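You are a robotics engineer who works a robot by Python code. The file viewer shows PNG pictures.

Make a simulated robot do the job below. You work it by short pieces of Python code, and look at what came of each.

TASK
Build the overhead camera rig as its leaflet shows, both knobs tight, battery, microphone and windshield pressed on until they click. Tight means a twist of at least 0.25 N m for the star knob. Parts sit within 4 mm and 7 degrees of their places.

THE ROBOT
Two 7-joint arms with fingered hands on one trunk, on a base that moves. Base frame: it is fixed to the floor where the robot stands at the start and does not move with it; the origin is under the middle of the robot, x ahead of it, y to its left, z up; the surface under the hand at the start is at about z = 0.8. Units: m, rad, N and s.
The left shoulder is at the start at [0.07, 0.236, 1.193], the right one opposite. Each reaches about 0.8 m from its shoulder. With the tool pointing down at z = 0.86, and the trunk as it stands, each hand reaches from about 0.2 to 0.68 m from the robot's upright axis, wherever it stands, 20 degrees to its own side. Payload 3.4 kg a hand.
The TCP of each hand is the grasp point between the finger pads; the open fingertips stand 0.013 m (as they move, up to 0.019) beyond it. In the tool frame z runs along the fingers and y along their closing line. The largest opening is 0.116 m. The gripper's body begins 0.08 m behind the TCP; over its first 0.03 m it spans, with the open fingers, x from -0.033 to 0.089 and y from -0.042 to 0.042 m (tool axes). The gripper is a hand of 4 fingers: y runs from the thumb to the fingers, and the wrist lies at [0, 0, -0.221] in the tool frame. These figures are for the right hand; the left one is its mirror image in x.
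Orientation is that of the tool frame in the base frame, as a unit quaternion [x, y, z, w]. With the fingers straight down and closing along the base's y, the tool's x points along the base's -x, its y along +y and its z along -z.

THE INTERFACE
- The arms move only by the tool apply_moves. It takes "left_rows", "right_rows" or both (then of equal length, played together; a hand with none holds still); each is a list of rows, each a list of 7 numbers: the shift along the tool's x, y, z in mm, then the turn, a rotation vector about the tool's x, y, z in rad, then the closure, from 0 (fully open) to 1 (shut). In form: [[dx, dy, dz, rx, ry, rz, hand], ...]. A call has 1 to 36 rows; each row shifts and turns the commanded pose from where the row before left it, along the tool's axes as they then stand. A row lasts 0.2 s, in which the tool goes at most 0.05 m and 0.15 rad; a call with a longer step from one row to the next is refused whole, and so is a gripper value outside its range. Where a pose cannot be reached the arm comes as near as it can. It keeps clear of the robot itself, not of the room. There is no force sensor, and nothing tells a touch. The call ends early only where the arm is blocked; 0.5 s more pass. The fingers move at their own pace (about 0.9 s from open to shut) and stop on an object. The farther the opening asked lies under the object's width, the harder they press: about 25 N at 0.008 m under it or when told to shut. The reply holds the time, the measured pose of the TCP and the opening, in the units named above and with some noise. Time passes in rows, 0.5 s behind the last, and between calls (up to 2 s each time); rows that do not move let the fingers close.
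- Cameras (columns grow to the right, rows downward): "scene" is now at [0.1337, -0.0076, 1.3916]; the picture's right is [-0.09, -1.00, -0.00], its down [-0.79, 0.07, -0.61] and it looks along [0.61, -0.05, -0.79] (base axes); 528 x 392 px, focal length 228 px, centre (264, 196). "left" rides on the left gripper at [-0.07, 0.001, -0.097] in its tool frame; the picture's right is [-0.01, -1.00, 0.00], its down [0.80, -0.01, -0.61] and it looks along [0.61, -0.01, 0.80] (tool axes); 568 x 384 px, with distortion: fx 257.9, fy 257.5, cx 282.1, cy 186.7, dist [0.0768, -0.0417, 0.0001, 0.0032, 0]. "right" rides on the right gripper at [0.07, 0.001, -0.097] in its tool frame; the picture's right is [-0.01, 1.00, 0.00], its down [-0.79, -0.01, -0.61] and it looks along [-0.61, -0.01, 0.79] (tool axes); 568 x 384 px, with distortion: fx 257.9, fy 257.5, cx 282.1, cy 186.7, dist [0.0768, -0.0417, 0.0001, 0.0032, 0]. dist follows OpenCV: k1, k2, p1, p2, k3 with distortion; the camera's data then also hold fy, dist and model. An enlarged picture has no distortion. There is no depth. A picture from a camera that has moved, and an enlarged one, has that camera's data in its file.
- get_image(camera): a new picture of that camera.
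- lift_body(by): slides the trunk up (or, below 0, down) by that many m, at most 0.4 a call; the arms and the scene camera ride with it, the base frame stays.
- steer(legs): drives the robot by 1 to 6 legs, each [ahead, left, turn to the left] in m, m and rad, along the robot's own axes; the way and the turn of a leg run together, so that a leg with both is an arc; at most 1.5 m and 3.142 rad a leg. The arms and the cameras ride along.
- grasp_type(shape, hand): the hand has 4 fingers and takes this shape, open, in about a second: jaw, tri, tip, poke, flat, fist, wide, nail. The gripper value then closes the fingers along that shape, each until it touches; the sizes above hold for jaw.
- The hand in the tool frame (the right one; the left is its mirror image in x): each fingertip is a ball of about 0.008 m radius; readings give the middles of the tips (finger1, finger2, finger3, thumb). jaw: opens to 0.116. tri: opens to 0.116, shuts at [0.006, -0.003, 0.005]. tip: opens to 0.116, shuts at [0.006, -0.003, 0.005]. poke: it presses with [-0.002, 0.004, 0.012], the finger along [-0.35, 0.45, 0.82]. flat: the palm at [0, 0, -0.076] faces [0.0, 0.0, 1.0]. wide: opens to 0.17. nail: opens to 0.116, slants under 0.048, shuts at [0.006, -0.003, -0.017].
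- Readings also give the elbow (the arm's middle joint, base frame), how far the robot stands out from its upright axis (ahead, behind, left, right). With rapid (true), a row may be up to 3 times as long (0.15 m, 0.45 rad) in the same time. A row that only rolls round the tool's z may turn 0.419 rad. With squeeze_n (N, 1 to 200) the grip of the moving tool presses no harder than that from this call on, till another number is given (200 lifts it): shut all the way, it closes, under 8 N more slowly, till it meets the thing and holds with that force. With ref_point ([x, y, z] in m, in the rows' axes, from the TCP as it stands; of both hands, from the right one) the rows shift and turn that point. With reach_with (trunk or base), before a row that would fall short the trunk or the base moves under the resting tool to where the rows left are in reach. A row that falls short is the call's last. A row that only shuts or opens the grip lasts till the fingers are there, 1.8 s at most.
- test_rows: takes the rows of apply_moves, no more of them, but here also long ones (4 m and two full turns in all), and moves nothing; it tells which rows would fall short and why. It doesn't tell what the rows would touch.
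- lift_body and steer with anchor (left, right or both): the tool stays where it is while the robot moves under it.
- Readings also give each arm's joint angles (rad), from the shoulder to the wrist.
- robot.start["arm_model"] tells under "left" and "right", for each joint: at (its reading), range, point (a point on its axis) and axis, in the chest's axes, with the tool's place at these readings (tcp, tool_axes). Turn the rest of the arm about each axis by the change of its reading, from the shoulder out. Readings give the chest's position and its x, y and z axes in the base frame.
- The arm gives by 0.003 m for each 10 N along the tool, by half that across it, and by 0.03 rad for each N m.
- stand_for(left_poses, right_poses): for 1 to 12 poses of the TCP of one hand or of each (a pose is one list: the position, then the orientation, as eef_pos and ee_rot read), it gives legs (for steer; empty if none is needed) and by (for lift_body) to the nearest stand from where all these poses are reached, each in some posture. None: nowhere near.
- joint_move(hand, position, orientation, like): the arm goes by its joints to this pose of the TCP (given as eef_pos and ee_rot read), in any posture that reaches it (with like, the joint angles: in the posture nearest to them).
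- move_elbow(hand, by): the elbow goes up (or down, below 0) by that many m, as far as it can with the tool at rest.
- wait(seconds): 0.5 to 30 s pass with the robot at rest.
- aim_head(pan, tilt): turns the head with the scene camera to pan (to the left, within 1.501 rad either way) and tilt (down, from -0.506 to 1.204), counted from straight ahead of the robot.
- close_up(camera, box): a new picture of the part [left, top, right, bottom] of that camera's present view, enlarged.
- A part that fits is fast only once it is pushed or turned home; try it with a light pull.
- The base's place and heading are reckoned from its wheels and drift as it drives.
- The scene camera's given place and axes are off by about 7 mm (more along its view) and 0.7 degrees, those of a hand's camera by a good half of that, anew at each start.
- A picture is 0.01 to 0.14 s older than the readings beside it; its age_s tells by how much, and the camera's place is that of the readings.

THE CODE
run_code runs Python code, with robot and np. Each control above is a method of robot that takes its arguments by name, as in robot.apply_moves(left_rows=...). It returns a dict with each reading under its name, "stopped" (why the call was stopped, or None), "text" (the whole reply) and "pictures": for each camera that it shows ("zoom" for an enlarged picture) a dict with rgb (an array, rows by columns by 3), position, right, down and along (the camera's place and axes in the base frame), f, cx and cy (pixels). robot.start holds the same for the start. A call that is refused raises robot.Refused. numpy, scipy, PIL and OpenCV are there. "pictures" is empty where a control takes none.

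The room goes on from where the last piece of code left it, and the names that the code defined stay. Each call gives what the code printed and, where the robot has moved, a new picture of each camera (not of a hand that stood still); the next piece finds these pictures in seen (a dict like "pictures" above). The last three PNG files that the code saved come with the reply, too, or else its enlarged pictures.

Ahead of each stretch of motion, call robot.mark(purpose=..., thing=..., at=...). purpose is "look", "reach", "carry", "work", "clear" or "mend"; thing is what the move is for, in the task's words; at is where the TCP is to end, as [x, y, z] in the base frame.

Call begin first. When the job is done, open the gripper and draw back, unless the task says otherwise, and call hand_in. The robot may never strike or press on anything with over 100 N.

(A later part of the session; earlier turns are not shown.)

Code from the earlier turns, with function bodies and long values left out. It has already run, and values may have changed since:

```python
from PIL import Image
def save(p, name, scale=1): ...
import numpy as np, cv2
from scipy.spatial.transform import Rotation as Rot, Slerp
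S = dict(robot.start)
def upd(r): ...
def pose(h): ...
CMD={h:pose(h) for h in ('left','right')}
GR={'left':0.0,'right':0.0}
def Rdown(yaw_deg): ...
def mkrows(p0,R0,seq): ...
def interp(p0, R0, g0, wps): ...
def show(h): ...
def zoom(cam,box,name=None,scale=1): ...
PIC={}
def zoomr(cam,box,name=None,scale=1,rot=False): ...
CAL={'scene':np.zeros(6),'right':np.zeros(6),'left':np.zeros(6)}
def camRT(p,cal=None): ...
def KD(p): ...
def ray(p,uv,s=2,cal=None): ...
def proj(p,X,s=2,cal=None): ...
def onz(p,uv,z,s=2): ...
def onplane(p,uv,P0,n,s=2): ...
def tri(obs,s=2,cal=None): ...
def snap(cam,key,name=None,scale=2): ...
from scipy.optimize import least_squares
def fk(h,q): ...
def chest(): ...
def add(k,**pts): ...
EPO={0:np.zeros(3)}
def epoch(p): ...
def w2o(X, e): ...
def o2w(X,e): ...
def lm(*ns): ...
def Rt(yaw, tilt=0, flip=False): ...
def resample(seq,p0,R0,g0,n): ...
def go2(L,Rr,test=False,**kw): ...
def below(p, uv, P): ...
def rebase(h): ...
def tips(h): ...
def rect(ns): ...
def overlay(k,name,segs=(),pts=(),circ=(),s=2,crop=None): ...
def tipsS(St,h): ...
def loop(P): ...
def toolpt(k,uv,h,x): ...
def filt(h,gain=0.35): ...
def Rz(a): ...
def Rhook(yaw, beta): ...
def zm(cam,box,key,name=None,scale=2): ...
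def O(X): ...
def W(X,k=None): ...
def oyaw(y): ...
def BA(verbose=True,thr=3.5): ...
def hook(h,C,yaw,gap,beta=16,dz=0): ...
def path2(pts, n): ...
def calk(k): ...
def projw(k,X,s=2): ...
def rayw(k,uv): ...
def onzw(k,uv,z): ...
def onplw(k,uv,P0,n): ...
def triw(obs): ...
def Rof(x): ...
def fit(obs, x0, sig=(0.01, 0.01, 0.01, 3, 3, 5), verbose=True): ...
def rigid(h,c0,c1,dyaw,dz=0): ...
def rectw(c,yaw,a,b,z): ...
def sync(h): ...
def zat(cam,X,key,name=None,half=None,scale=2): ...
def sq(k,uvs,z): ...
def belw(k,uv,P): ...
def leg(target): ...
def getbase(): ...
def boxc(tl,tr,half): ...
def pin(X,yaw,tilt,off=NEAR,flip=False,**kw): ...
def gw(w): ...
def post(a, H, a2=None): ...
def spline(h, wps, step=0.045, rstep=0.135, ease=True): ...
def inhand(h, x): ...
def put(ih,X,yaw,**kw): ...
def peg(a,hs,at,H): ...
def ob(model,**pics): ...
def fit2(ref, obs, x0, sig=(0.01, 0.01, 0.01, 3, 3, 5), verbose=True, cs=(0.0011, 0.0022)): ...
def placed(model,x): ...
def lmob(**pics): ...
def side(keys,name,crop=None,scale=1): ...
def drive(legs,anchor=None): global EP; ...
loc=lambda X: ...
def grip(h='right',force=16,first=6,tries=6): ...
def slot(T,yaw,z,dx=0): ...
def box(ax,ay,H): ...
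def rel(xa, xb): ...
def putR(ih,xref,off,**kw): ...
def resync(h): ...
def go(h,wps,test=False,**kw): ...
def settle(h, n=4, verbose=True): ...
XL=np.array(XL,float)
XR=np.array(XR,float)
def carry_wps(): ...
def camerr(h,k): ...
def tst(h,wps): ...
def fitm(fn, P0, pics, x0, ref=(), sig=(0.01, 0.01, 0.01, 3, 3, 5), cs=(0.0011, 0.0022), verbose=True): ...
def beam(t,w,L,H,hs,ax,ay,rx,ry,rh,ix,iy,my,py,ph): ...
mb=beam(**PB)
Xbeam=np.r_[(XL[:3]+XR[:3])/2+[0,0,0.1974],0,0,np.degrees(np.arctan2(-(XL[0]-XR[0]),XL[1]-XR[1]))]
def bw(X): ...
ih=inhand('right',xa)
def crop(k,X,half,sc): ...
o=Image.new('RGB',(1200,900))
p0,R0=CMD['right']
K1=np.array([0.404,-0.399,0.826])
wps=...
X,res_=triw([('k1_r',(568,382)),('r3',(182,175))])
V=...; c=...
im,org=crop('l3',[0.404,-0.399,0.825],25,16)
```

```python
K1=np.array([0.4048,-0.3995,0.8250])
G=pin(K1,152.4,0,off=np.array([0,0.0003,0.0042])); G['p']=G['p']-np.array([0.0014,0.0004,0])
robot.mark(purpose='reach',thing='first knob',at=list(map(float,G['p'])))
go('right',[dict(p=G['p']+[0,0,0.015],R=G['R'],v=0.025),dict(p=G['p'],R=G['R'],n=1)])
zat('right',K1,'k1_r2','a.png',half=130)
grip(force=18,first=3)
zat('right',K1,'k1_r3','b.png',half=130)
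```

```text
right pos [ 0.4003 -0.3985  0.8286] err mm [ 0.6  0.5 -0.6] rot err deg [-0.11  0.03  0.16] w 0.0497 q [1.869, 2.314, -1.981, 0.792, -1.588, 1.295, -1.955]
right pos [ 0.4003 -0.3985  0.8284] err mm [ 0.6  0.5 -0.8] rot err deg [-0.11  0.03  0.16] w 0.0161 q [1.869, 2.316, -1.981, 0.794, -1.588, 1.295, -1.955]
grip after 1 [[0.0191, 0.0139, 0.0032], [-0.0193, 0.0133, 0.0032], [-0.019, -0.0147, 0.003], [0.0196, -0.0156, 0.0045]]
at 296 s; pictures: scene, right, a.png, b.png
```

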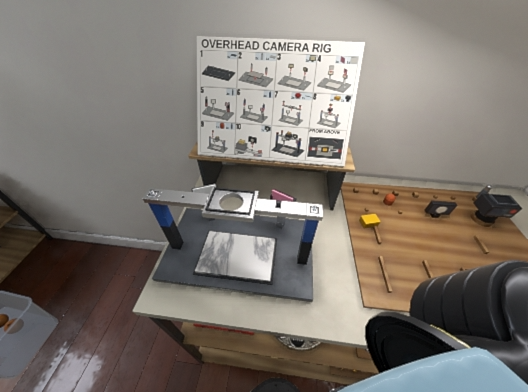

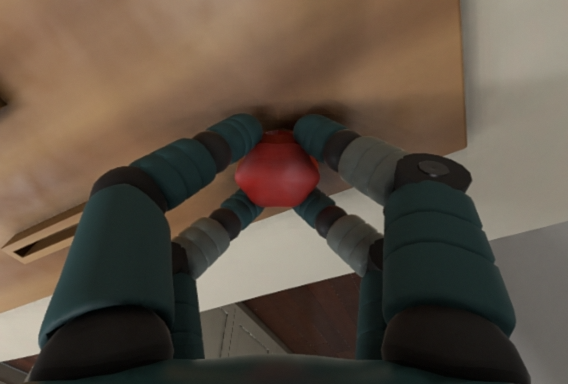

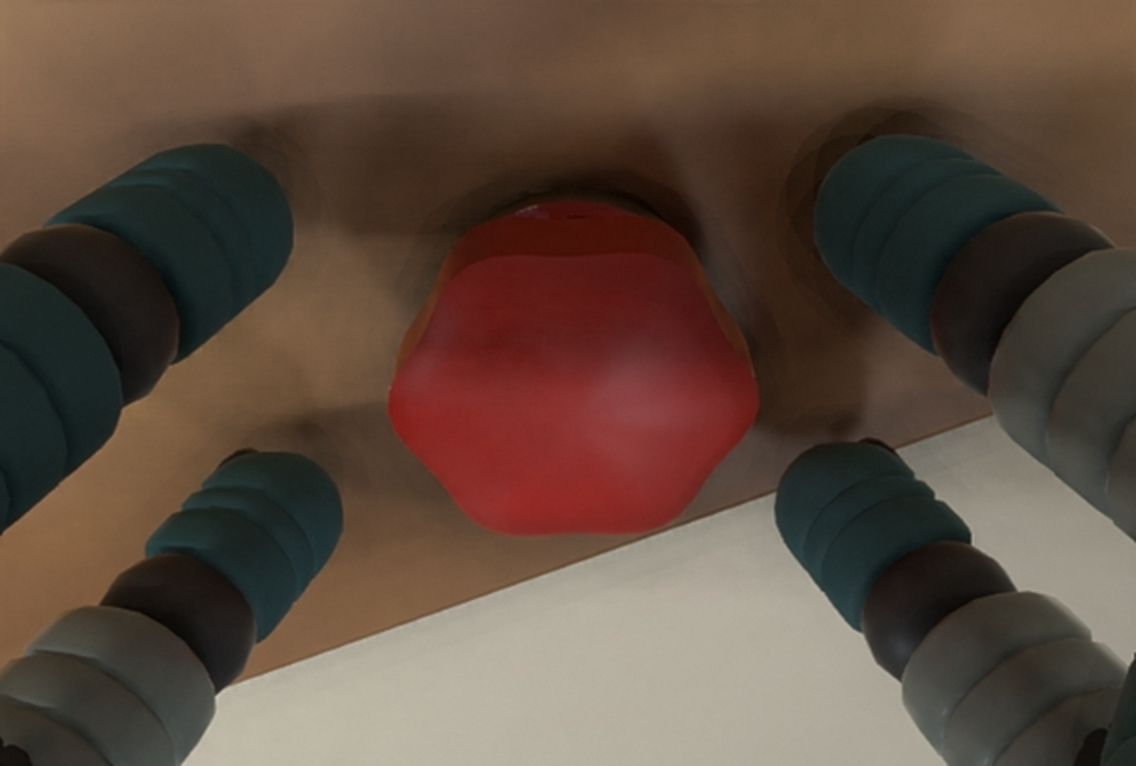

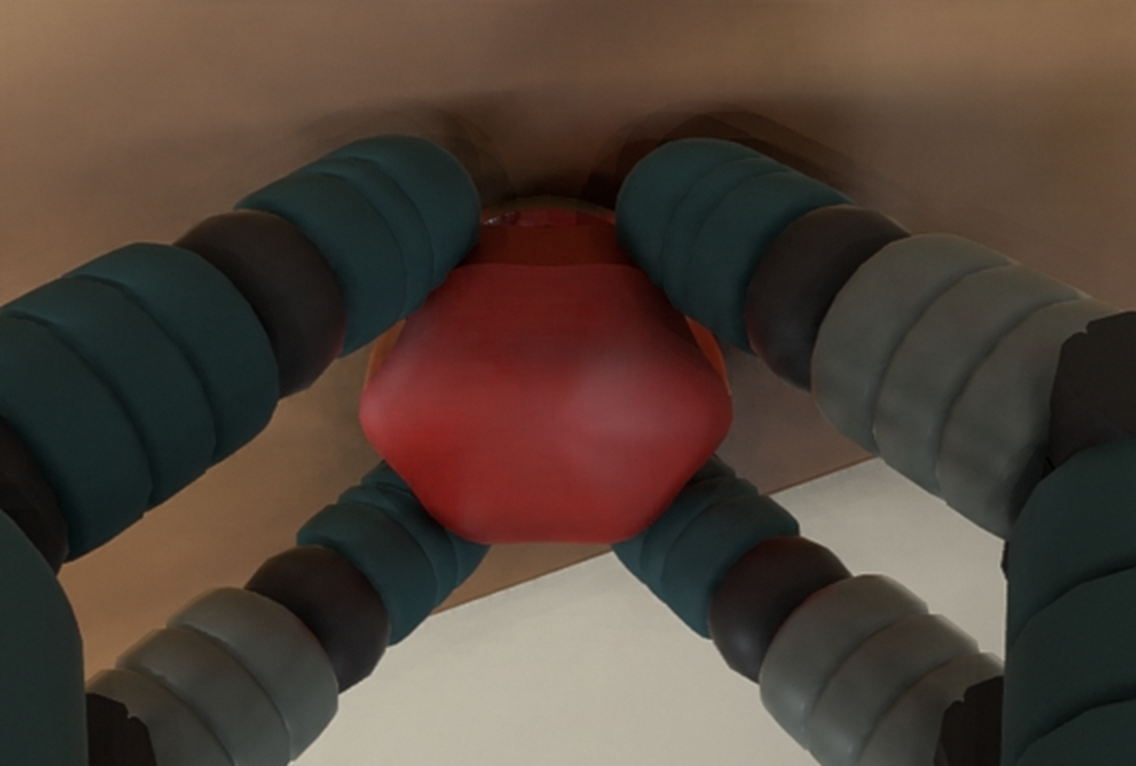

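```python
X,res_=triw([('k1_r',(568,382)),('r3',(182,175)),('k1_r2',(574,402))]); print(X,res_)
for k,a,b in (('k1_r2',(388,402),(759,402)),('k1_r3',(360,411),(733,411))):
    for z in (0.829,0.831):
        A,B=onzw(k,a,z),onzw(k,b,z); print(k,z,(A+B)/2,np.linalg.norm(A-B))
Ck=(onzw('k1_r3',(360,411),0.8305)+onzw('k1_r3',(733,411),0.8305))/2
e=camerr('right','k1_r3'); print(e*1000, 'top in tool', CMD['right'][1].T@(O(Ck)-CMD['right'][0]-e), CMD['right'][1].T@(O(Ck)-CMD['right'][0]))
SL=np.array([XL[0],XL[1],1.0425]); SR=np.array([XR[0],XR[1],1.0425])
def kpath(yaw):
    y0=152.4; f=lambda t: Rt(oyaw(y0+(yaw-y0)*t),0)
    p0,R0=CMD['right']
    return spline('right',[dict(p=p0+[0,0.003,0.04],R=R0),dict(p=O([0.46,-0.24,0.985]),R=f(0.2)),dict(p=O([0.53,0.0,1.075]),R=f(0.45)),dict(p=O([0.535,0.3,1.095]),R=f(0.75)),dict(p=O(SL+[0,-0.025,0.04]),R=f(0.98)),dict(p=O(SL+[0,0,0.028]),R=f(1))],rstep=0.14)
for yaw in (310,325,335):
    print(yaw); go('right',kpath(yaw),test=True)
```

```text
[ 0.4046 -0.4     0.829 ] [0.5, 0.6, 0.1]
k1_r2 0.829 [ 0.4048 -0.4     0.829 ] 0.03785154044239134
k1_r2 0.831 [ 0.406  -0.4006  0.831 ] 0.03705454995842255
k1_r3 0.829 [ 0.4052 -0.3971  0.829 ] 0.03816943505218904
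k1_r3 0.831 [ 0.4064 -0.3978  0.831 ] 0.037364039218216544
[ 1.894   1.9334 -0.8   ] top in tool [ 0.0006 -0.0004 -0.0021] [ 0.0013 -0.003  -0.0013]
310
27 every row is in reach
325
27 every row is in reach
335
27 every row is in reach
at 296 s; pictures: scene
```

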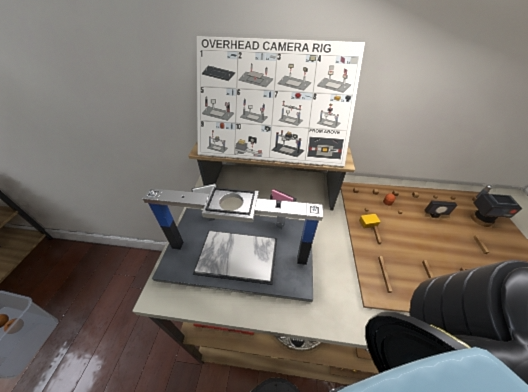

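```python
def rolltest(h,w,deg,dz=0):
    p0,R0=CMD[h]; seq=interp(p0,R0,GR[h],w); rows=mkrows(p0,R0,seq)
    n=int(np.ceil(abs(deg)/100)); rows=rows+[[0,0,dz,0,0,0,GR[h]]]+[[0,0,0,0,0,float(np.radians(deg)/n),GR[h]]]*n
    print(robot.test_rows(**{h+'_rows':rows})['text'][:700])
for yaw in (335,350,365):
    print(yaw); rolltest('right',kpath(yaw),310,20)
```

```text
335
every row is in reach
right fingertips at the last pose, as now bent (base frame): [[0.506, 0.569, 1.046], [0.54, 0.584, 1.046], [0.552, 0.559, 1.046], [0.517, 0.543, 1.046]]
350
right hand would fall short: row 28, 29 (row 28: joint 7 at its end (1 is at the shoulder); short by 0.023 m and 0.07 rad; another posture of the arm reaches the last pose; with reach_with the robot looks for a place from which the rows are in reach)
right fingertips at the last pose, as now bent (base frame): [[0.505, 0.563, 1.046], [0.535, 0.587, 1.046], [0.553, 0.565, 1.046], [0.523, 0.54, 1.046]]
365
right hand would fall short: row 28, 29, 30, 31, 32 (row 28: joint 7 at its end (1 is at the shoulder); short by 0.021 m and 0.07 rad; another posture of the arm reaches the last pose; with reach_with the robot looks for a place from which the rows are in reach)
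right fingertips at the last pose, as now bent (base frame): [[0.505, 0.557, 1.046], [0.528, 0.587, 1.046], [0.551, 0.571, 1.046], [0.528, 0.539, 1.046]]
at 296 s; pictures: scene
```

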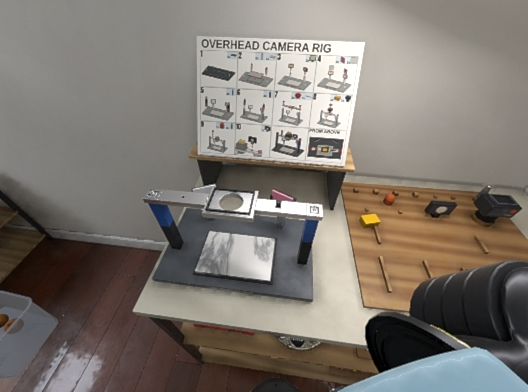

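```python
robot.mark(purpose='carry',thing='first knob',at=list(map(float,O(SL+[0,0,0.018]))))
go('right',kpath(330))
zat('left',SL+[0,0,0.005],'kL_l','c.png',half=48); zat('scene',SL+[0,0,0.005],'kL_s','a.png',half=44); zat('right',SL+[0,0,0.015],'kL_r','b.png',half=130)
```

```text
right pos [0.5284 0.5645 1.0709] err mm [0.3 0.8 0.4] rot err deg [ 0.08 -0.14 -0.05] w 0.015 q [1.714, 0.094, -1.456, 0.909, -1.541, 1.756, -2.745]
at 303 s; pictures: scene, right, c.png, a.png, b.png
```

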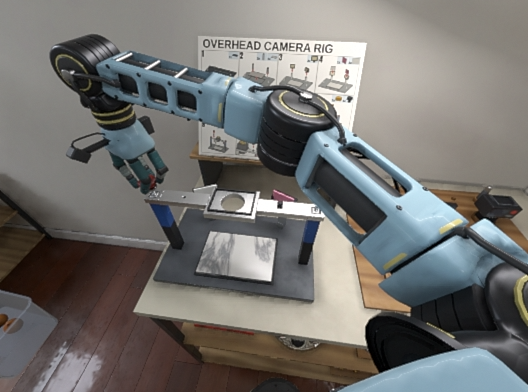

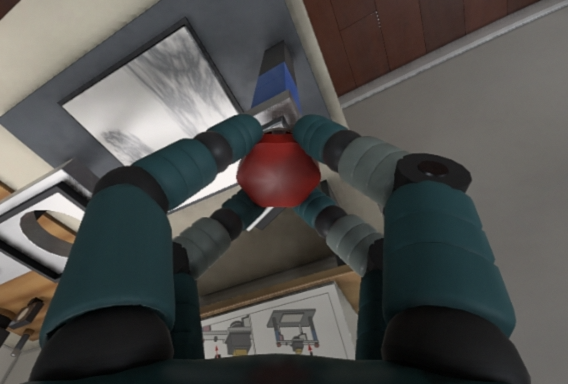

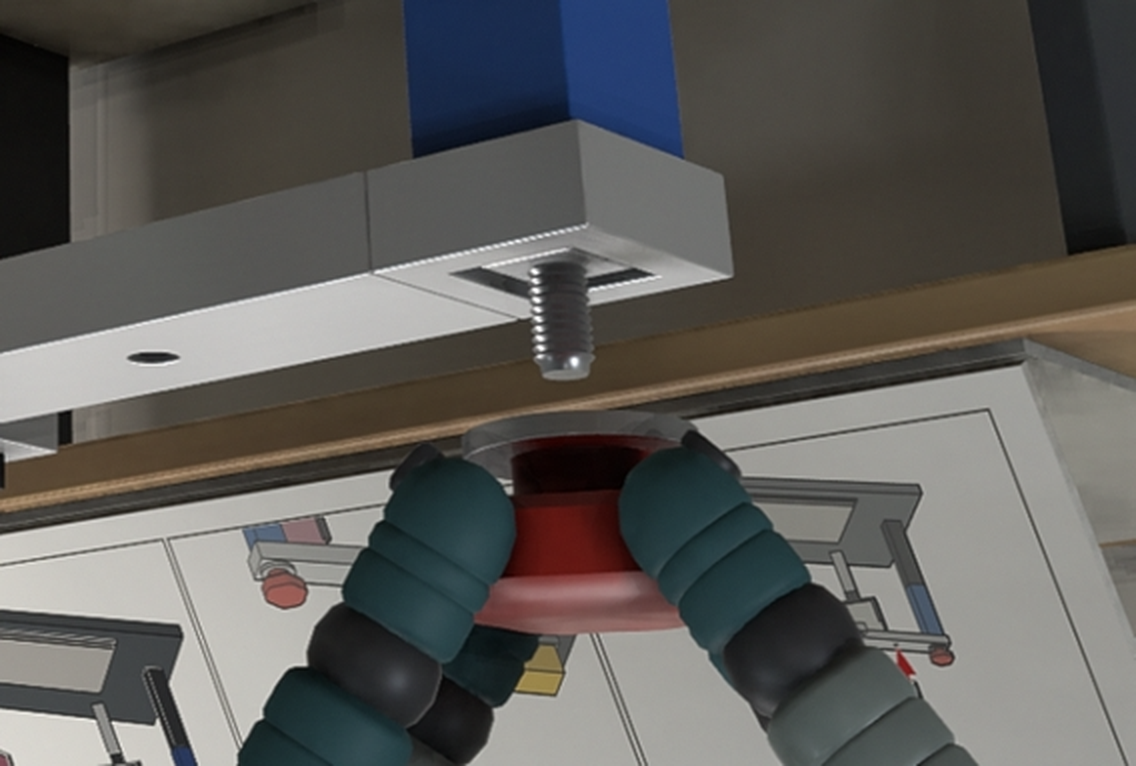

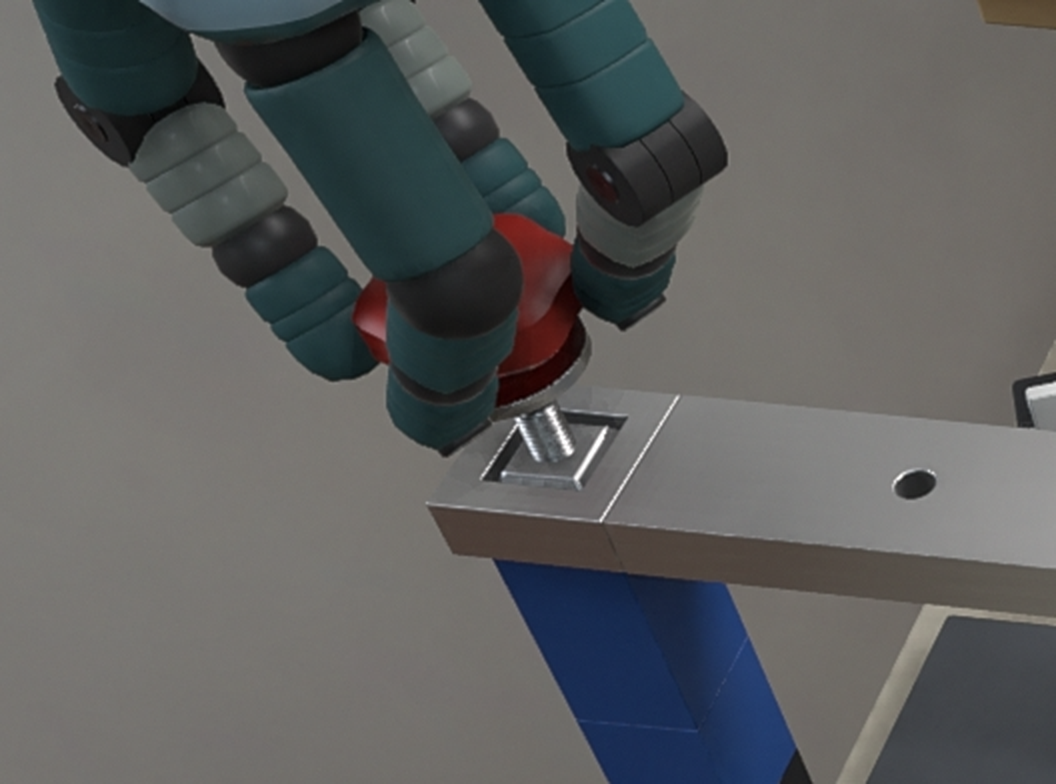

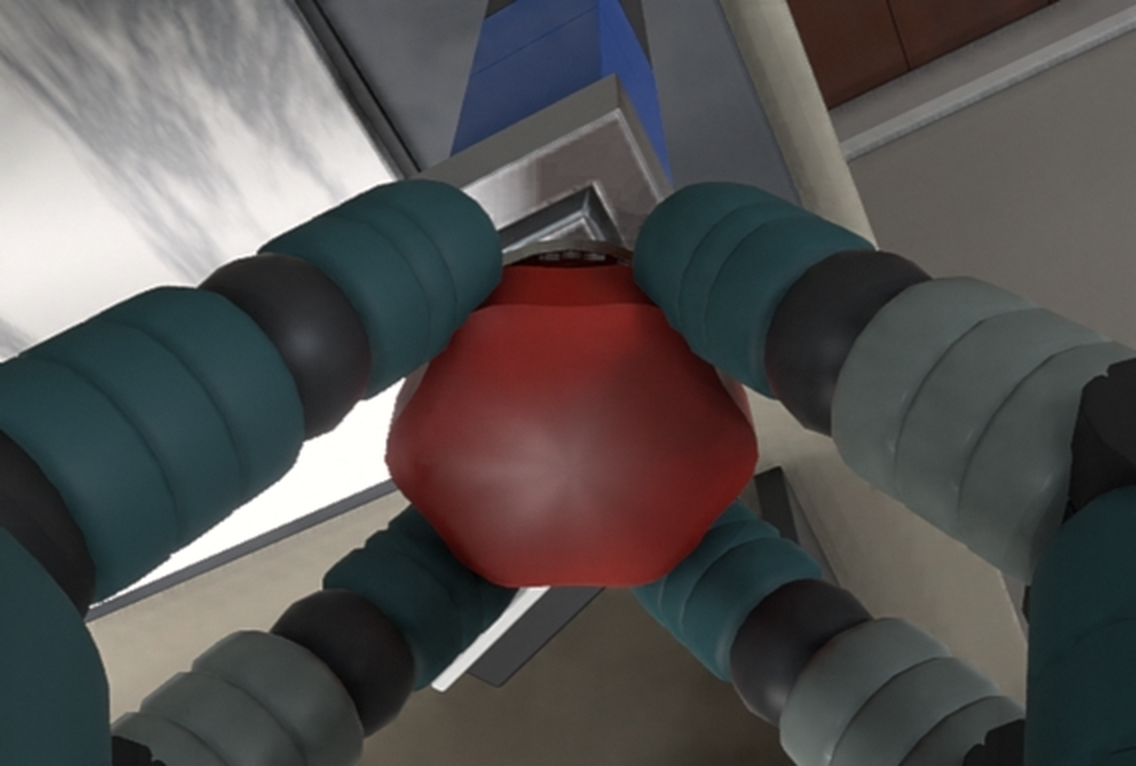

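```python
def gfit(fn,P0,pics,cs=(.0015,.003),verbose=True):
    # fn(**params) -> dict name -> world point | ('circ',centre,R,r) | ('cyl',a,b,r); obs name may be 'A_B' for an edge; several pixels as a list
    names=list(P0); v0=np.array([P0[n][0] for n in names],float); vs=np.array([P0[n][1] for n in names],float); nP=len(names)
    gs=sorted({PIC[k].get('grp',k) for k in pics}); gsig=np.array([cs[0]]*3+[cs[1]]*3); th=np.linspace(0,2*np.pi,181)
    def res(z,det=False):
        m=fn(**dict(zip(names,v0+z[:nP]*vs))); out=[]; lab=[]
        for k,dd in pics.items():
            p=PIC[k]; gi=nP+6*gs.index(p.get('grp',k)); cal={p['cam']:CAL[p['cam']]+z[gi:gi+6]*gsig}; E=EPO[epoch(p)]
            pr=lambda P: proj(p,w2o(np.array(P,float),E),2,cal)
            for n,uvs in dd.items():
                for uv in (uvs if isinstance(uvs,list) else [uvs]):
                    uv=np.array(uv,float)
                    if n not in m:
                        a,b=n.split('_')[:2]; q=pr([m[a],m[b]]); P=m[a]; t=(q[1]-q[0])/np.linalg.norm(q[1]-q[0]); d=uv-q[0]; r=np.array([t[0]*d[1]-t[1]*d[0]])
                    elif isinstance(m[n][0],str) and m[n][0]=='circ':
                        _,P,R,rad=m[n]; q=pr(P+rad*(np.outer(np.cos(th),R[:,0])+np.outer(np.sin(th),R[:,1])))
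                        i=np.argmin(np.linalg.norm((q[1:]+q[:-1])/2-uv,axis=1)); t=(q[i+1]-q[i])/np.linalg.norm(q[i+1]-q[i]); d=uv-q[i]; r=np.array([t[0]*d[1]-t[1]*d[0]])
                    elif isinstance(m[n][0],str):
                        _,P,B,rad=m[n]; c=o2w(camRT(p,cal)[1],E)[0]; ax=(B-P)/np.linalg.norm(B-P); v=P-c; v=v-ax*(v@ax); L=np.linalg.norm(v); v/=L; s_=np.cross(ax,v); best=None
                        for sg in (1,-1):
                            off=rad*(sg*s_*np.sqrt(1-(rad/L)**2)-v*rad/L); q=pr([P+off,B+off]); t=(q[1]-q[0])/np.linalg.norm(q[1]-q[0]); d=uv-q[0]; rr=t[0]*d[1]-t[1]*d[0]
                            if best is None or abs(rr)<abs(best): best=rr
                        r=np.array([best])
                    else: P=m[n]; r=pr([P])[0]-uv
                    s=np.hypot(1.3,0.00018*2*p['f']/np.linalg.norm(np.array(P)-p['position'])); out.append(r if det else r/s); lab.append((k,n))
        return (lab,out) if det else np.concatenate(out+[z])
    sol=least_squares(res,np.zeros(nP+6*len(gs)),diff_step=None); z=sol.x; sd=np.sqrt(np.diag(np.linalg.inv(sol.jac.T@sol.jac)))[:nP]*vs
    P=dict(zip(names,map(float,v0+z[:nP]*vs)))
    if verbose:
        print({n:((round(P[n]*1000,1),round(float(sd[i])*1000,1)) if vs[i]<0.1 else (round(P[n],2),round(float(sd[i]),2))) for i,n in enumerate(names)})
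        L,rr=res(z,True); print('  rms',np.concatenate(rr).std().round(1),'big',[(l,r.round(0).tolist()) for l,r in zip(L,rr) if np.abs(r).max()>3.5])
    return P
def knobscene(S0,yaw):
    B=placed(mb,Xbeam)
    def fn(kx,ky,kz,ta,tb,kyaw,sx,sy,sz,H,Rw,Rh,Rs):
        d=dict(B); s=S0+[sx,sy,sz]; c=s+[kx,ky,kz]; R=Rof(np.array([0,0,0,ta,tb,yaw+kyaw])); z=R[:,2]
        d.update(stop=s,sbase=s-[0,0,0.0141],stud=('cyl',s-[0,0,0.014],s,Rs),wash=('circ',c,R,Rw),washc=('cyl',c,c+z*0.003,Rw),hub=('cyl',c,c+z*0.01,Rh),
                 lobeP=c+R@[0,0.019,H],lobeM=c+R@[0,-0.019,H],valley=c+R@[-0.017,0,H],valleyb=c+R@[-0.017,0,H-0.009])
        return d
    return fn
PK=dict(kx=(0,.005),ky=(0,.005),kz=(.008,.005),ta=(0,1.5),tb=(0,1.5),kyaw=(0,3),sx=(0,.0007),sy=(0,.0007),sz=(0,.001),H=(.020,.0015),Rw=(.015,.0007),Rh=(.009,.002),Rs=(.004,.0003))
P=gfit(knobscene(SL,330),PK,dict(
 kL_l=dict(eLFb=(578,119),eLF=(588,224),eLBb=(724,174),eLB=(734,275),sLFb=(365,171),sLF=(371,272),mic=(153,358),hLFR=(450,273),hLBL=(658,275),stop=(566,373),stud=[(531,320),(593,320)],wash=[(580,411),(510,417),(650,414)],washc=[(462,445),(698,432)],hub=[(512,470)]),
 kL_s=dict(eLF=(427,503),eLFb=(453,553),sLF=(602,522),sLB=(681,396),hLFL=(481,480),hLBR=(629,417),mic=(914,484),stud=[(523,432),(566,425)],wash=[(592,352),(576,385),(545,405),(502,420)]),
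 kL_r=dict(eLF=(617,107),eLFb=(614,74),hLFL=(596,180),lobeM=(385,457),lobeP=(758,457),wash=[(570,240),(530,245),(610,243)],valley=(572,305))))
print(camerr('right','kL_r')*1000,S['right_fingertips'])
```

```text
{'kx': (0.2, 0.3), 'ky': (1.1, 0.2), 'kz': (8.3, 0.3), 'ta': (-0.58, 0.64), 'tb': (-0.7, 0.8), 'kyaw': (-1.42, 0.5), 'sx': (0.3, 0.2), 'sy': (0.4, 0.2), 'sz': (-1.0, 0.3), 'H': (20.5, 0.6), 'Rw': (14.8, 0.1), 'Rh': (8.8, 0.3), 'Rs': (3.8, 0.1)}
  rms 1.4 big [(('kL_l', 'sLFb'), [4.0, -1.0]), (('kL_l', 'hLFR'), [-4.0, -1.0])]
[-0.0446  0.9611  0.3   ] [[0.0191, 0.0139, 0.0032], [-0.0193, 0.0133, 0.0032], [-0.019, -0.0147, 0.003], [0.0189, -0.0155, 0.0039]]
at 303 s; pictures: none, as the robot has not moved
```

```python
p0,R0=CMD['right']
go('right',[dict(p=p0+[-0.0002,-0.0011,-0.005],n=1),dict(p=p0+[-0.0002,-0.0011,-0.012],n=3)])
zat('left',SL+[0,0,0.005],'kL_l2','c.png',half=48); print(camerr('left','kL_l2')*1000); zat('right',SL+[0,0,0.015],'kL_r2','b.png',half=130); print(camerr('right','kL_r2')*1000,S['right_fingertips'])
```

```text
right pos [0.5279 0.5629 1.0577] err mm [ 0.   0.3 -0.8] rot err deg [ 0.08 -0.14 -0.05] w 0.0151 q [1.691, 0.113, -1.464, 0.948, -1.548, 1.735, -2.73]
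[0.354  1.7628 0.9531]
[ 0.5554 -0.1389  0.5   ] [[0.0191, 0.0139, 0.0032], [-0.0193, 0.0133, 0.0032], [-0.019, -0.0147, 0.003], [0.0189, -0.0155, 0.0039]]
at 304 s; pictures: scene, right, c.png, b.png
```

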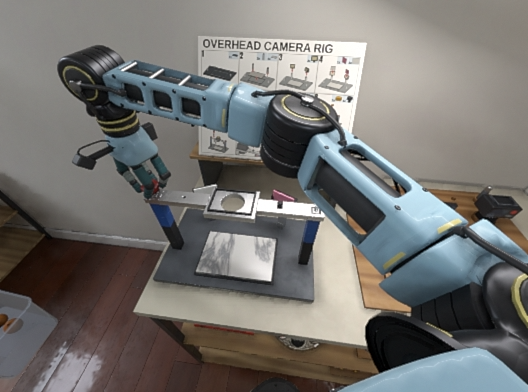

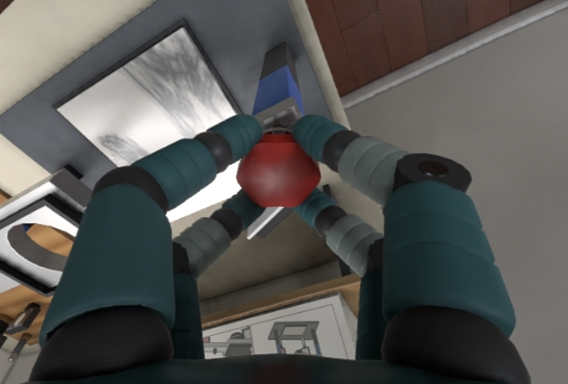

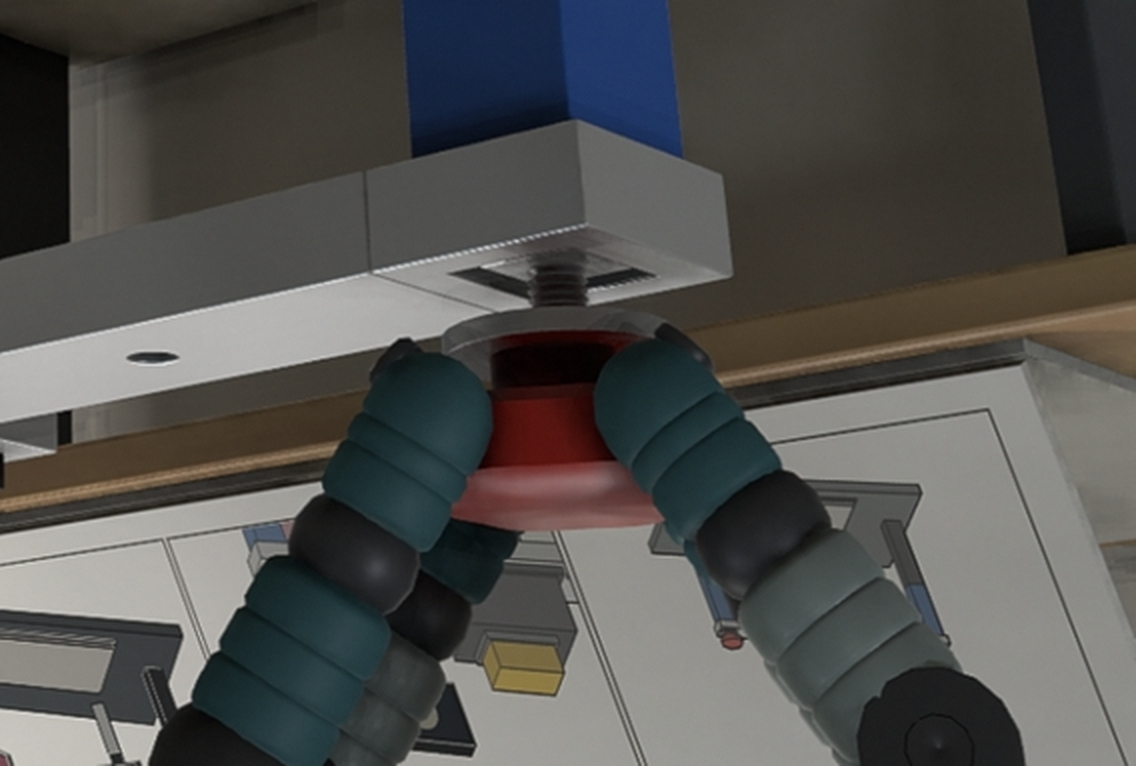

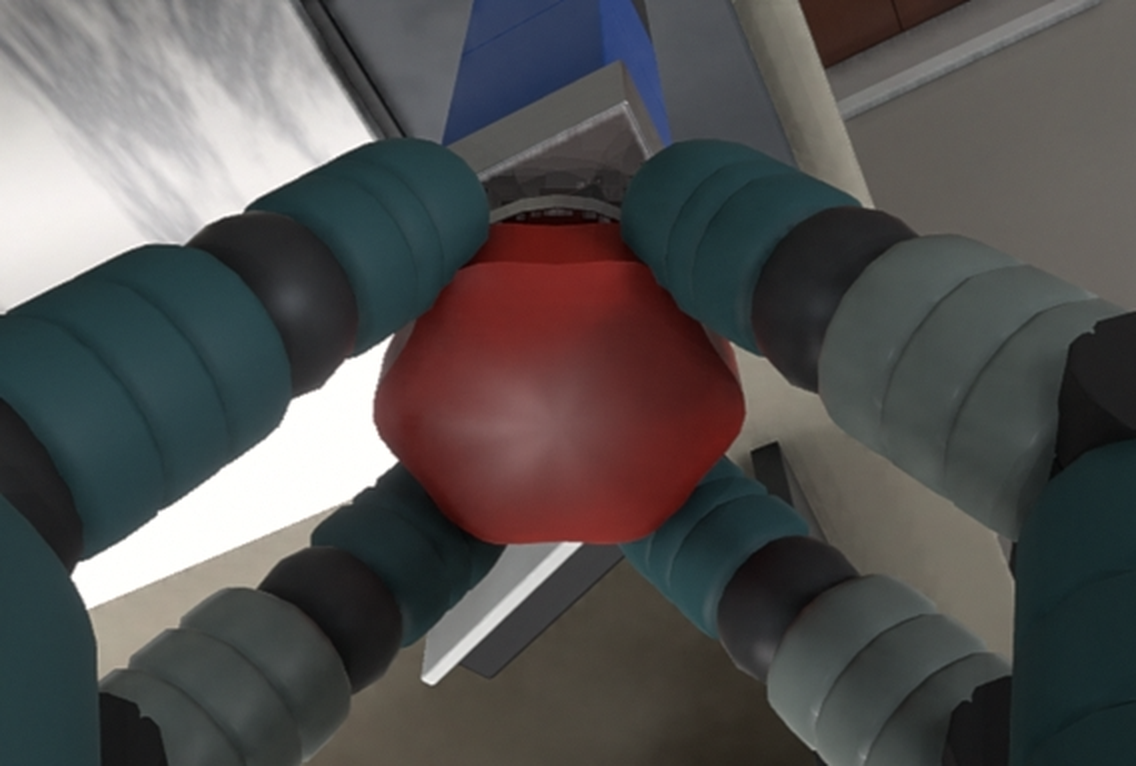

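```python
p0,R0=CMD['right']
go('right',[dict(p=p0+[0,0,-0.004],n=2)])
zat('left',SL+[0,0,0.005],'kL_l3','c.png',half=48); zat('right',SL+[0,0,0.015],'kL_r3','b.png',half=130); print(camerr('right','kL_r3')*1000,S['right_fingertips'])
```

```text
right pos [0.5278 0.5645 1.054 ] err mm [-0.1  1.9 -0.5] rot err deg [ 0.08 -0.14 -0.05] w 0.0151 q [1.684, 0.117, -1.466, 0.953, -1.55, 1.728, -2.73]
[-0.5446  2.0611 -0.1   ] [[0.0191, 0.0139, 0.0032], [-0.0193, 0.0133, 0.0032], [-0.019, -0.0147, 0.003], [0.0189, -0.0155, 0.0039]]
at 306 s; pictures: scene, right, c.png, b.png
```

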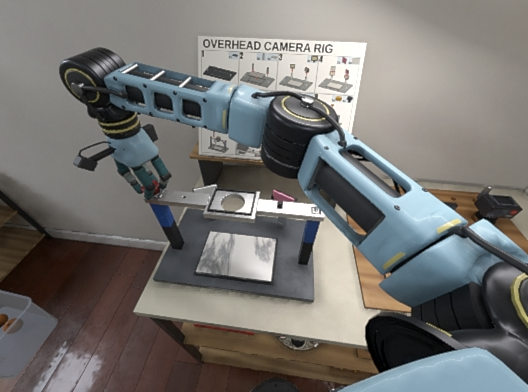

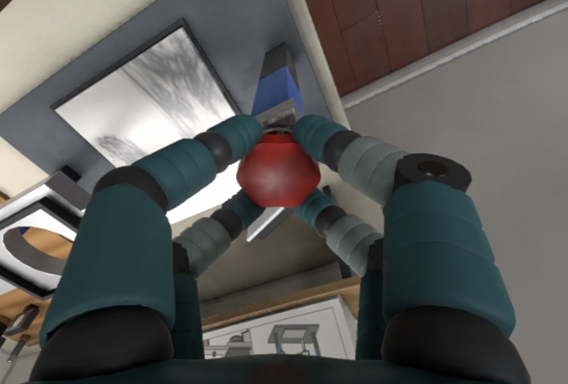

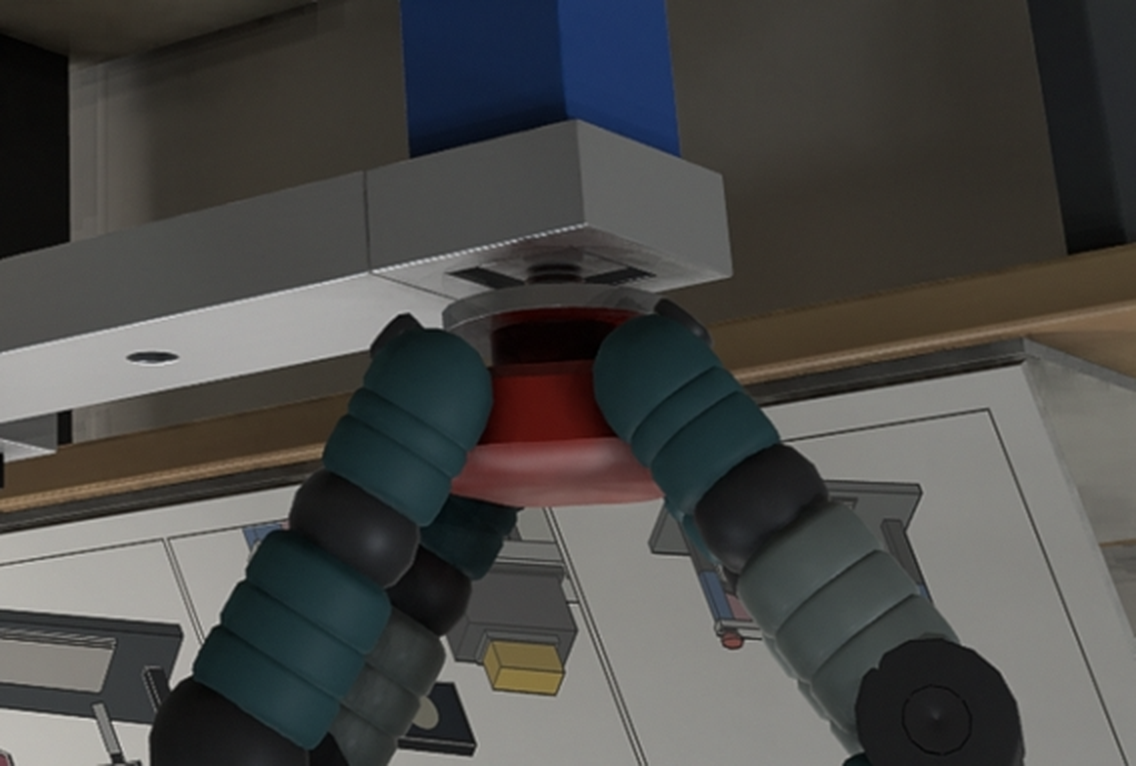

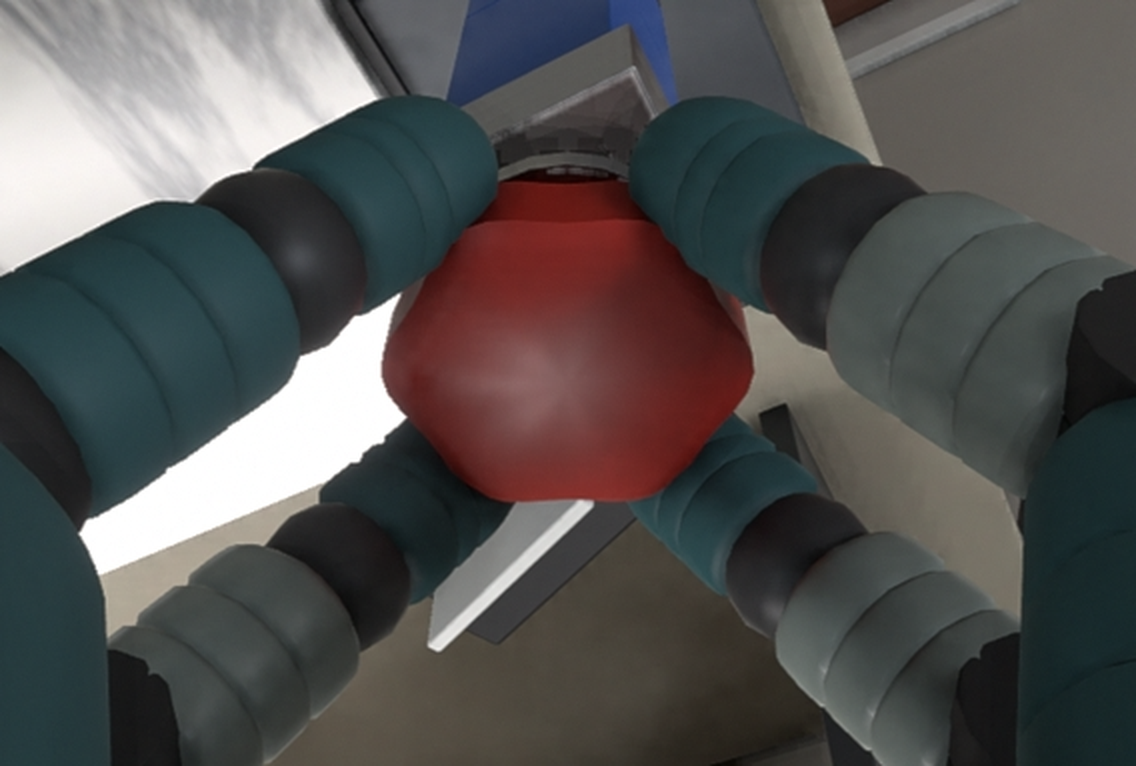

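```python
def rollrows(deg,dz,g,step=0.405):
    n=int(np.ceil(abs(np.radians(deg))/step-1e-9)); return [[0,0,float(dz*1000/n),0,0,float(np.radians(deg)/n),g] for _ in range(n)]
def raw(h,rows,**kw):
    r=upd(robot.apply_moves(**{h+'_rows':rows},**kw)); p,R=CMD[h]
    for w in rows: p=p+R@np.array(w[:3])/1000; R=R@Rot.from_rotvec(w[3:6]).as_matrix()
    CMD[h]=(p,R); GR[h]=rows[-1][6]
    if not r['text'].startswith('t:'): print(r['text'].split('\nt:')[0])
    show(h); return r
robot.mark(purpose='work',thing='first knob',at=list(map(float,O(SL+[0,0,0.005]))))
raw('right',rollrows(300,0.0012,1.0))
zat('left',SL+[0,0,0.005],'kL_l4','c.png',half=48); zat('right',SL+[0,0,0.012],'kL_r4','b.png',half=130); print(camerr('right','kL_r4')*1000,S['right_fingertips'])
```

```text
right pos [0.5287 0.5633 1.0536] err mm [0.8 0.7 0.3] rot err deg [-0.14  0.08  0.23] w 0.0151 q [1.733, 0.112, -1.557, 0.935, -1.461, 1.693, 2.491]
[0.0546 1.8543 0.5   ] [[0.0184, 0.013, 0.0039], [-0.0193, 0.0133, 0.0032], [-0.0189, -0.014, 0.0039], [0.0189, -0.0155, 0.0039]]
at 309 s; pictures: scene, right, c.png, b.png
```

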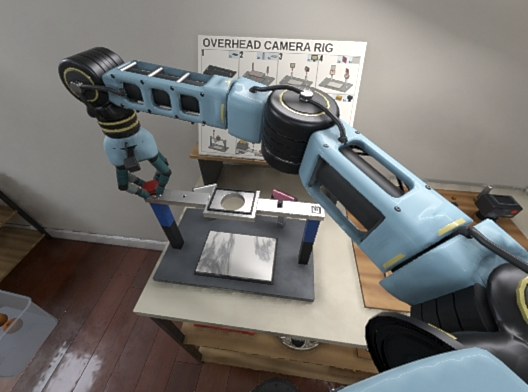

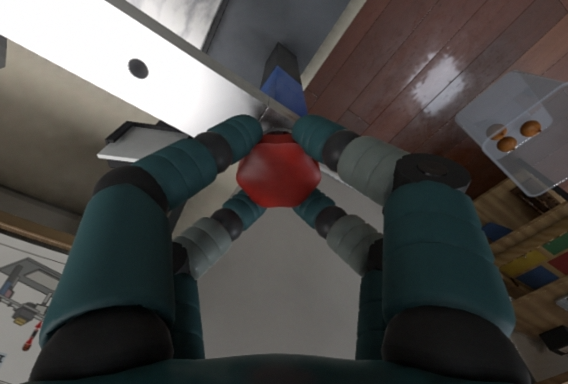

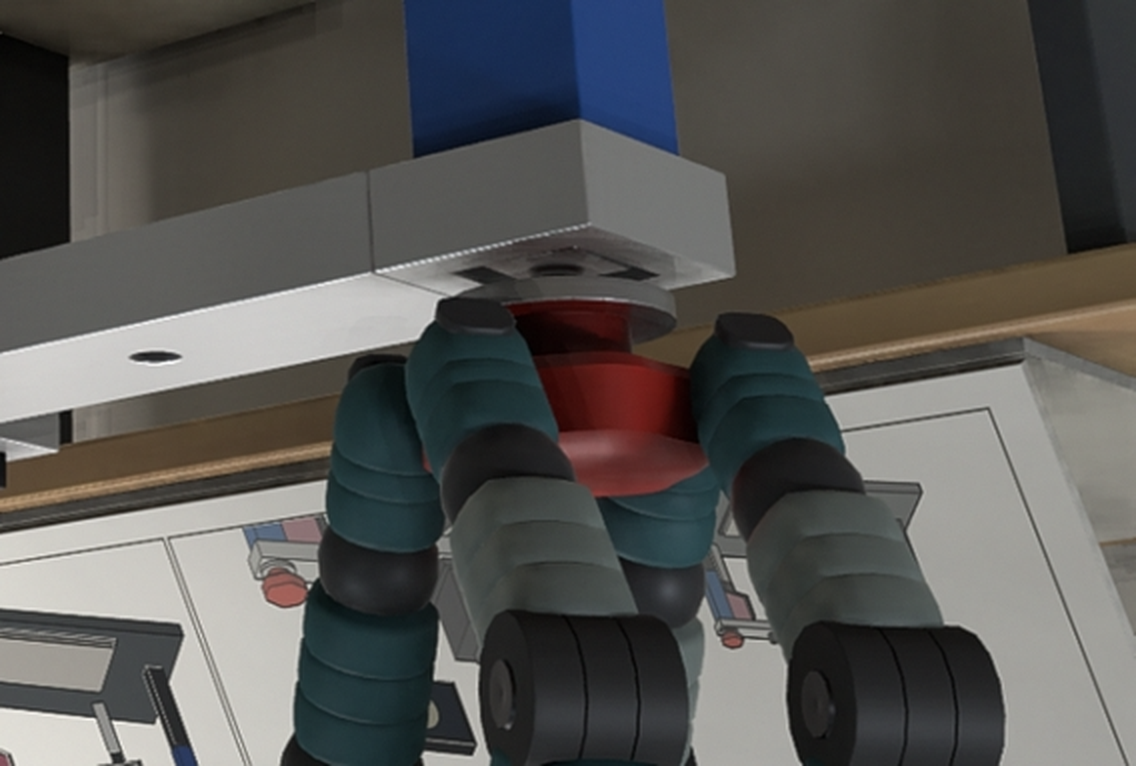

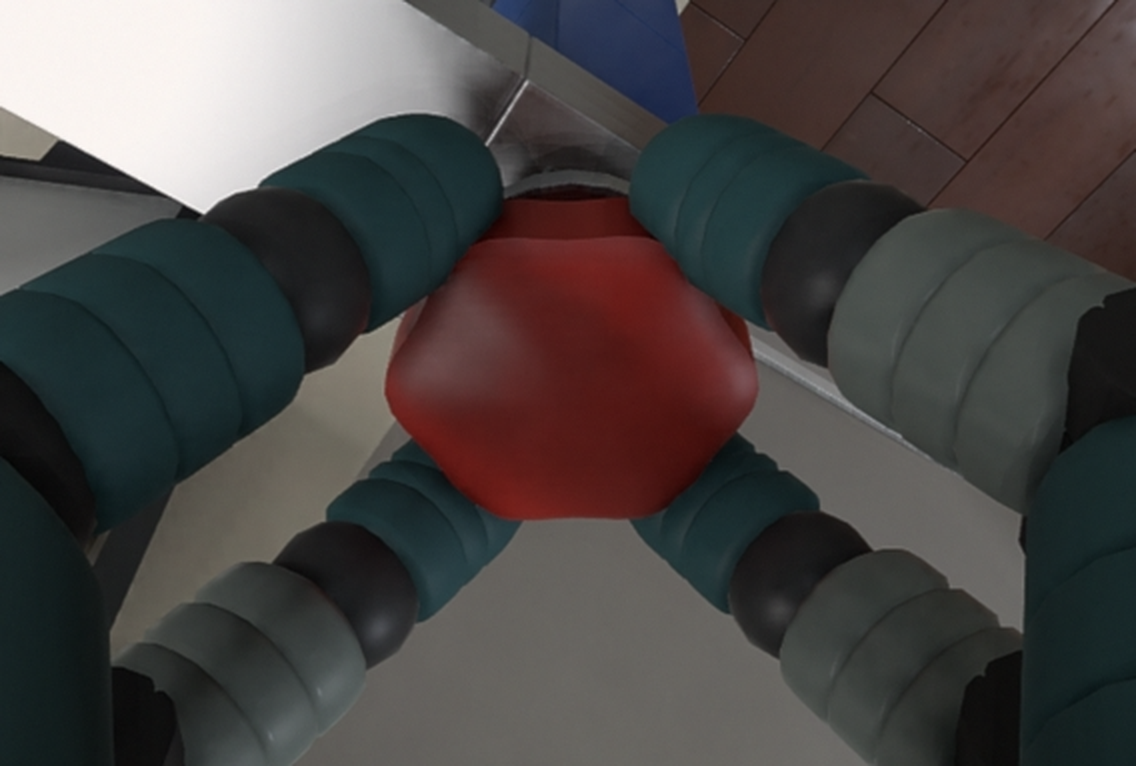

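```python
def stroke(deg=300,up=0.0,down=0.0011,back=None,force=18):
    back=deg if back is None else back; go_=gw(0.036)
    rows=[[0,0,0,0,0,0,go_]]+rollrows(-back,-up,go_)+[[0,0,0,0,0,0,1.0],[0,0,0,0,0,0,1.0]]+rollrows(deg,down,1.0)
    return raw('right',rows,squeeze_n=force)
stroke(up=0.0013)
zat('left',SL+[0,0,0.005],'kL_l5','c.png',half=48); zat('right',SL+[0,0,0.012],'kL_r5','b.png',half=130); print(camerr('right','kL_r5')*1000,S['right_fingertips'])
```

```text
right pos [0.5271 0.5636 1.0528] err mm [-0.8  1.  -0.7] rot err deg [-0.11 -0.03  0.12] w 0.0145 q [1.723, 0.112, -1.541, 0.939, -1.477, 1.696, 2.496]
[0.4546 1.1543 0.3   ] [[0.0188, 0.0123, 0.003], [-0.0189, 0.0125, 0.004], [-0.0189, -0.0153, 0.0042], [0.0205, -0.0061, 0.001]]
at 317 s; pictures: scene, c.png, b.png
```

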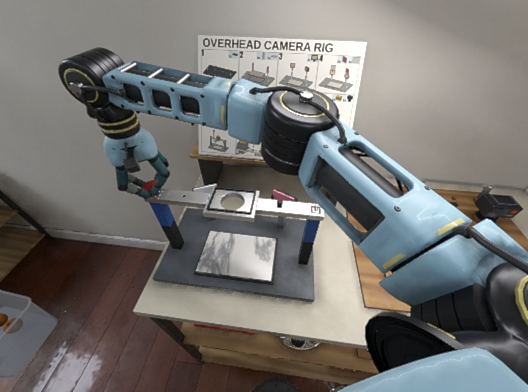

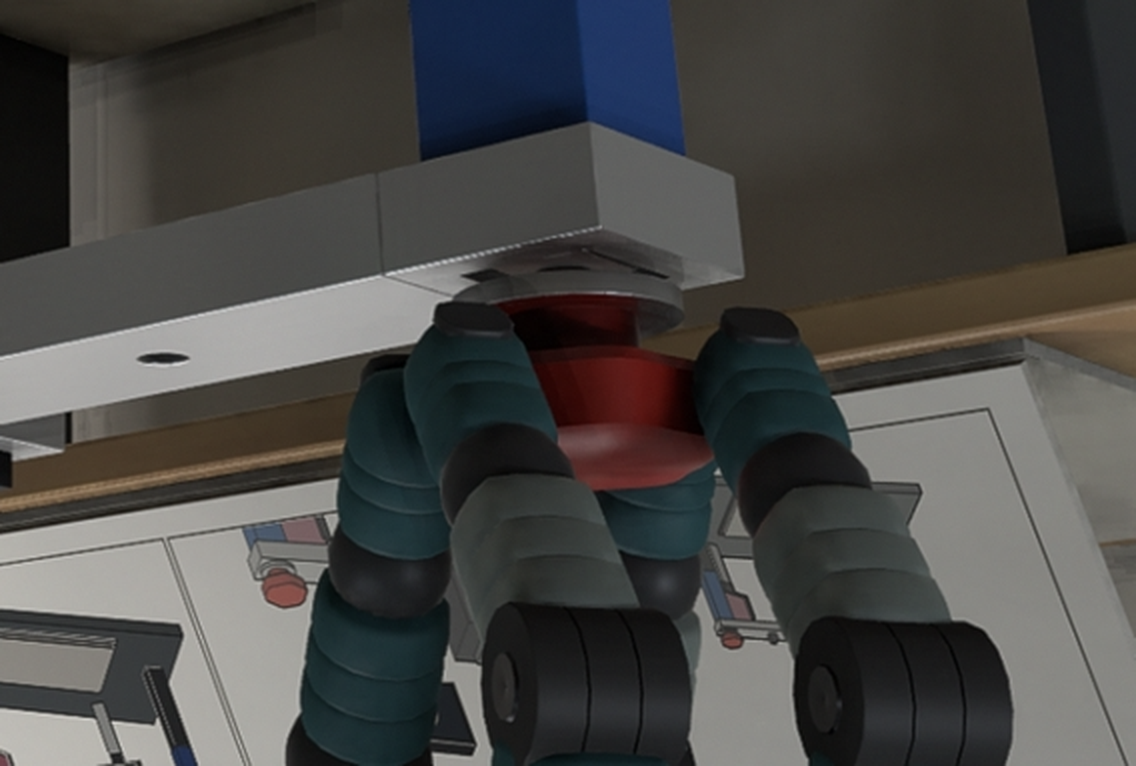

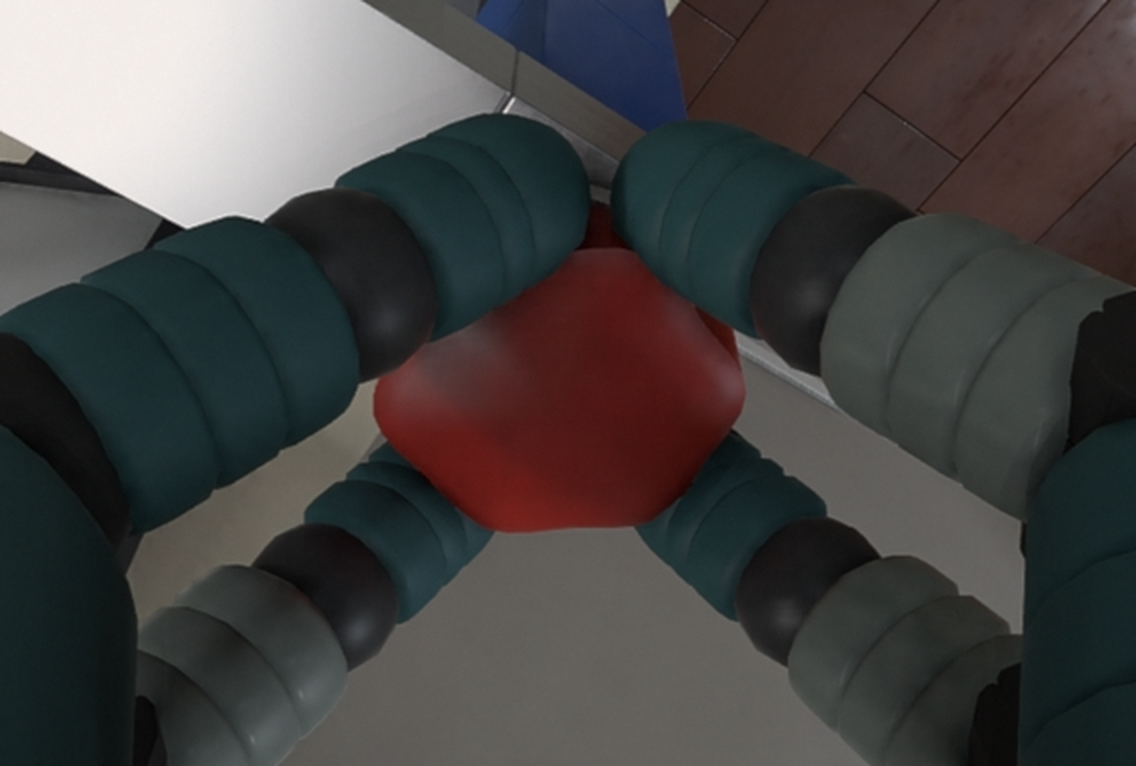

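```python
def unwind(deg=300,up=0.0):
    go_=gw(0.036); return raw('right',[[0,0,0,0,0,0,go_]]+rollrows(-deg,-up,go_))
unwind()
zat('left',SL+[0,0,0.005],'kL_l6','c.png',half=48); zm('right',[153,86,413,262],'kL_r6','b.png'); print(camerr('right','kL_r6')*1000,S['right_fingertips'])
```

```text
right pos [0.5282 0.5627 1.0529] err mm [ 0.3  0.1 -0.6] rot err deg [-0.06 -0.22  0.2 ] w 0.0362 q [1.693, 0.113, -1.48, 0.946, -1.538, 1.726, -2.737]
[1.5554 1.7611 0.6   ] [[0.019, 0.0264, 0.0042], [-0.019, 0.0256, 0.0037], [-0.0192, -0.0269, 0.0049], [0.0184, -0.0264, 0.0057]]
at 322 s; pictures: scene, right, c.png, b.png
```

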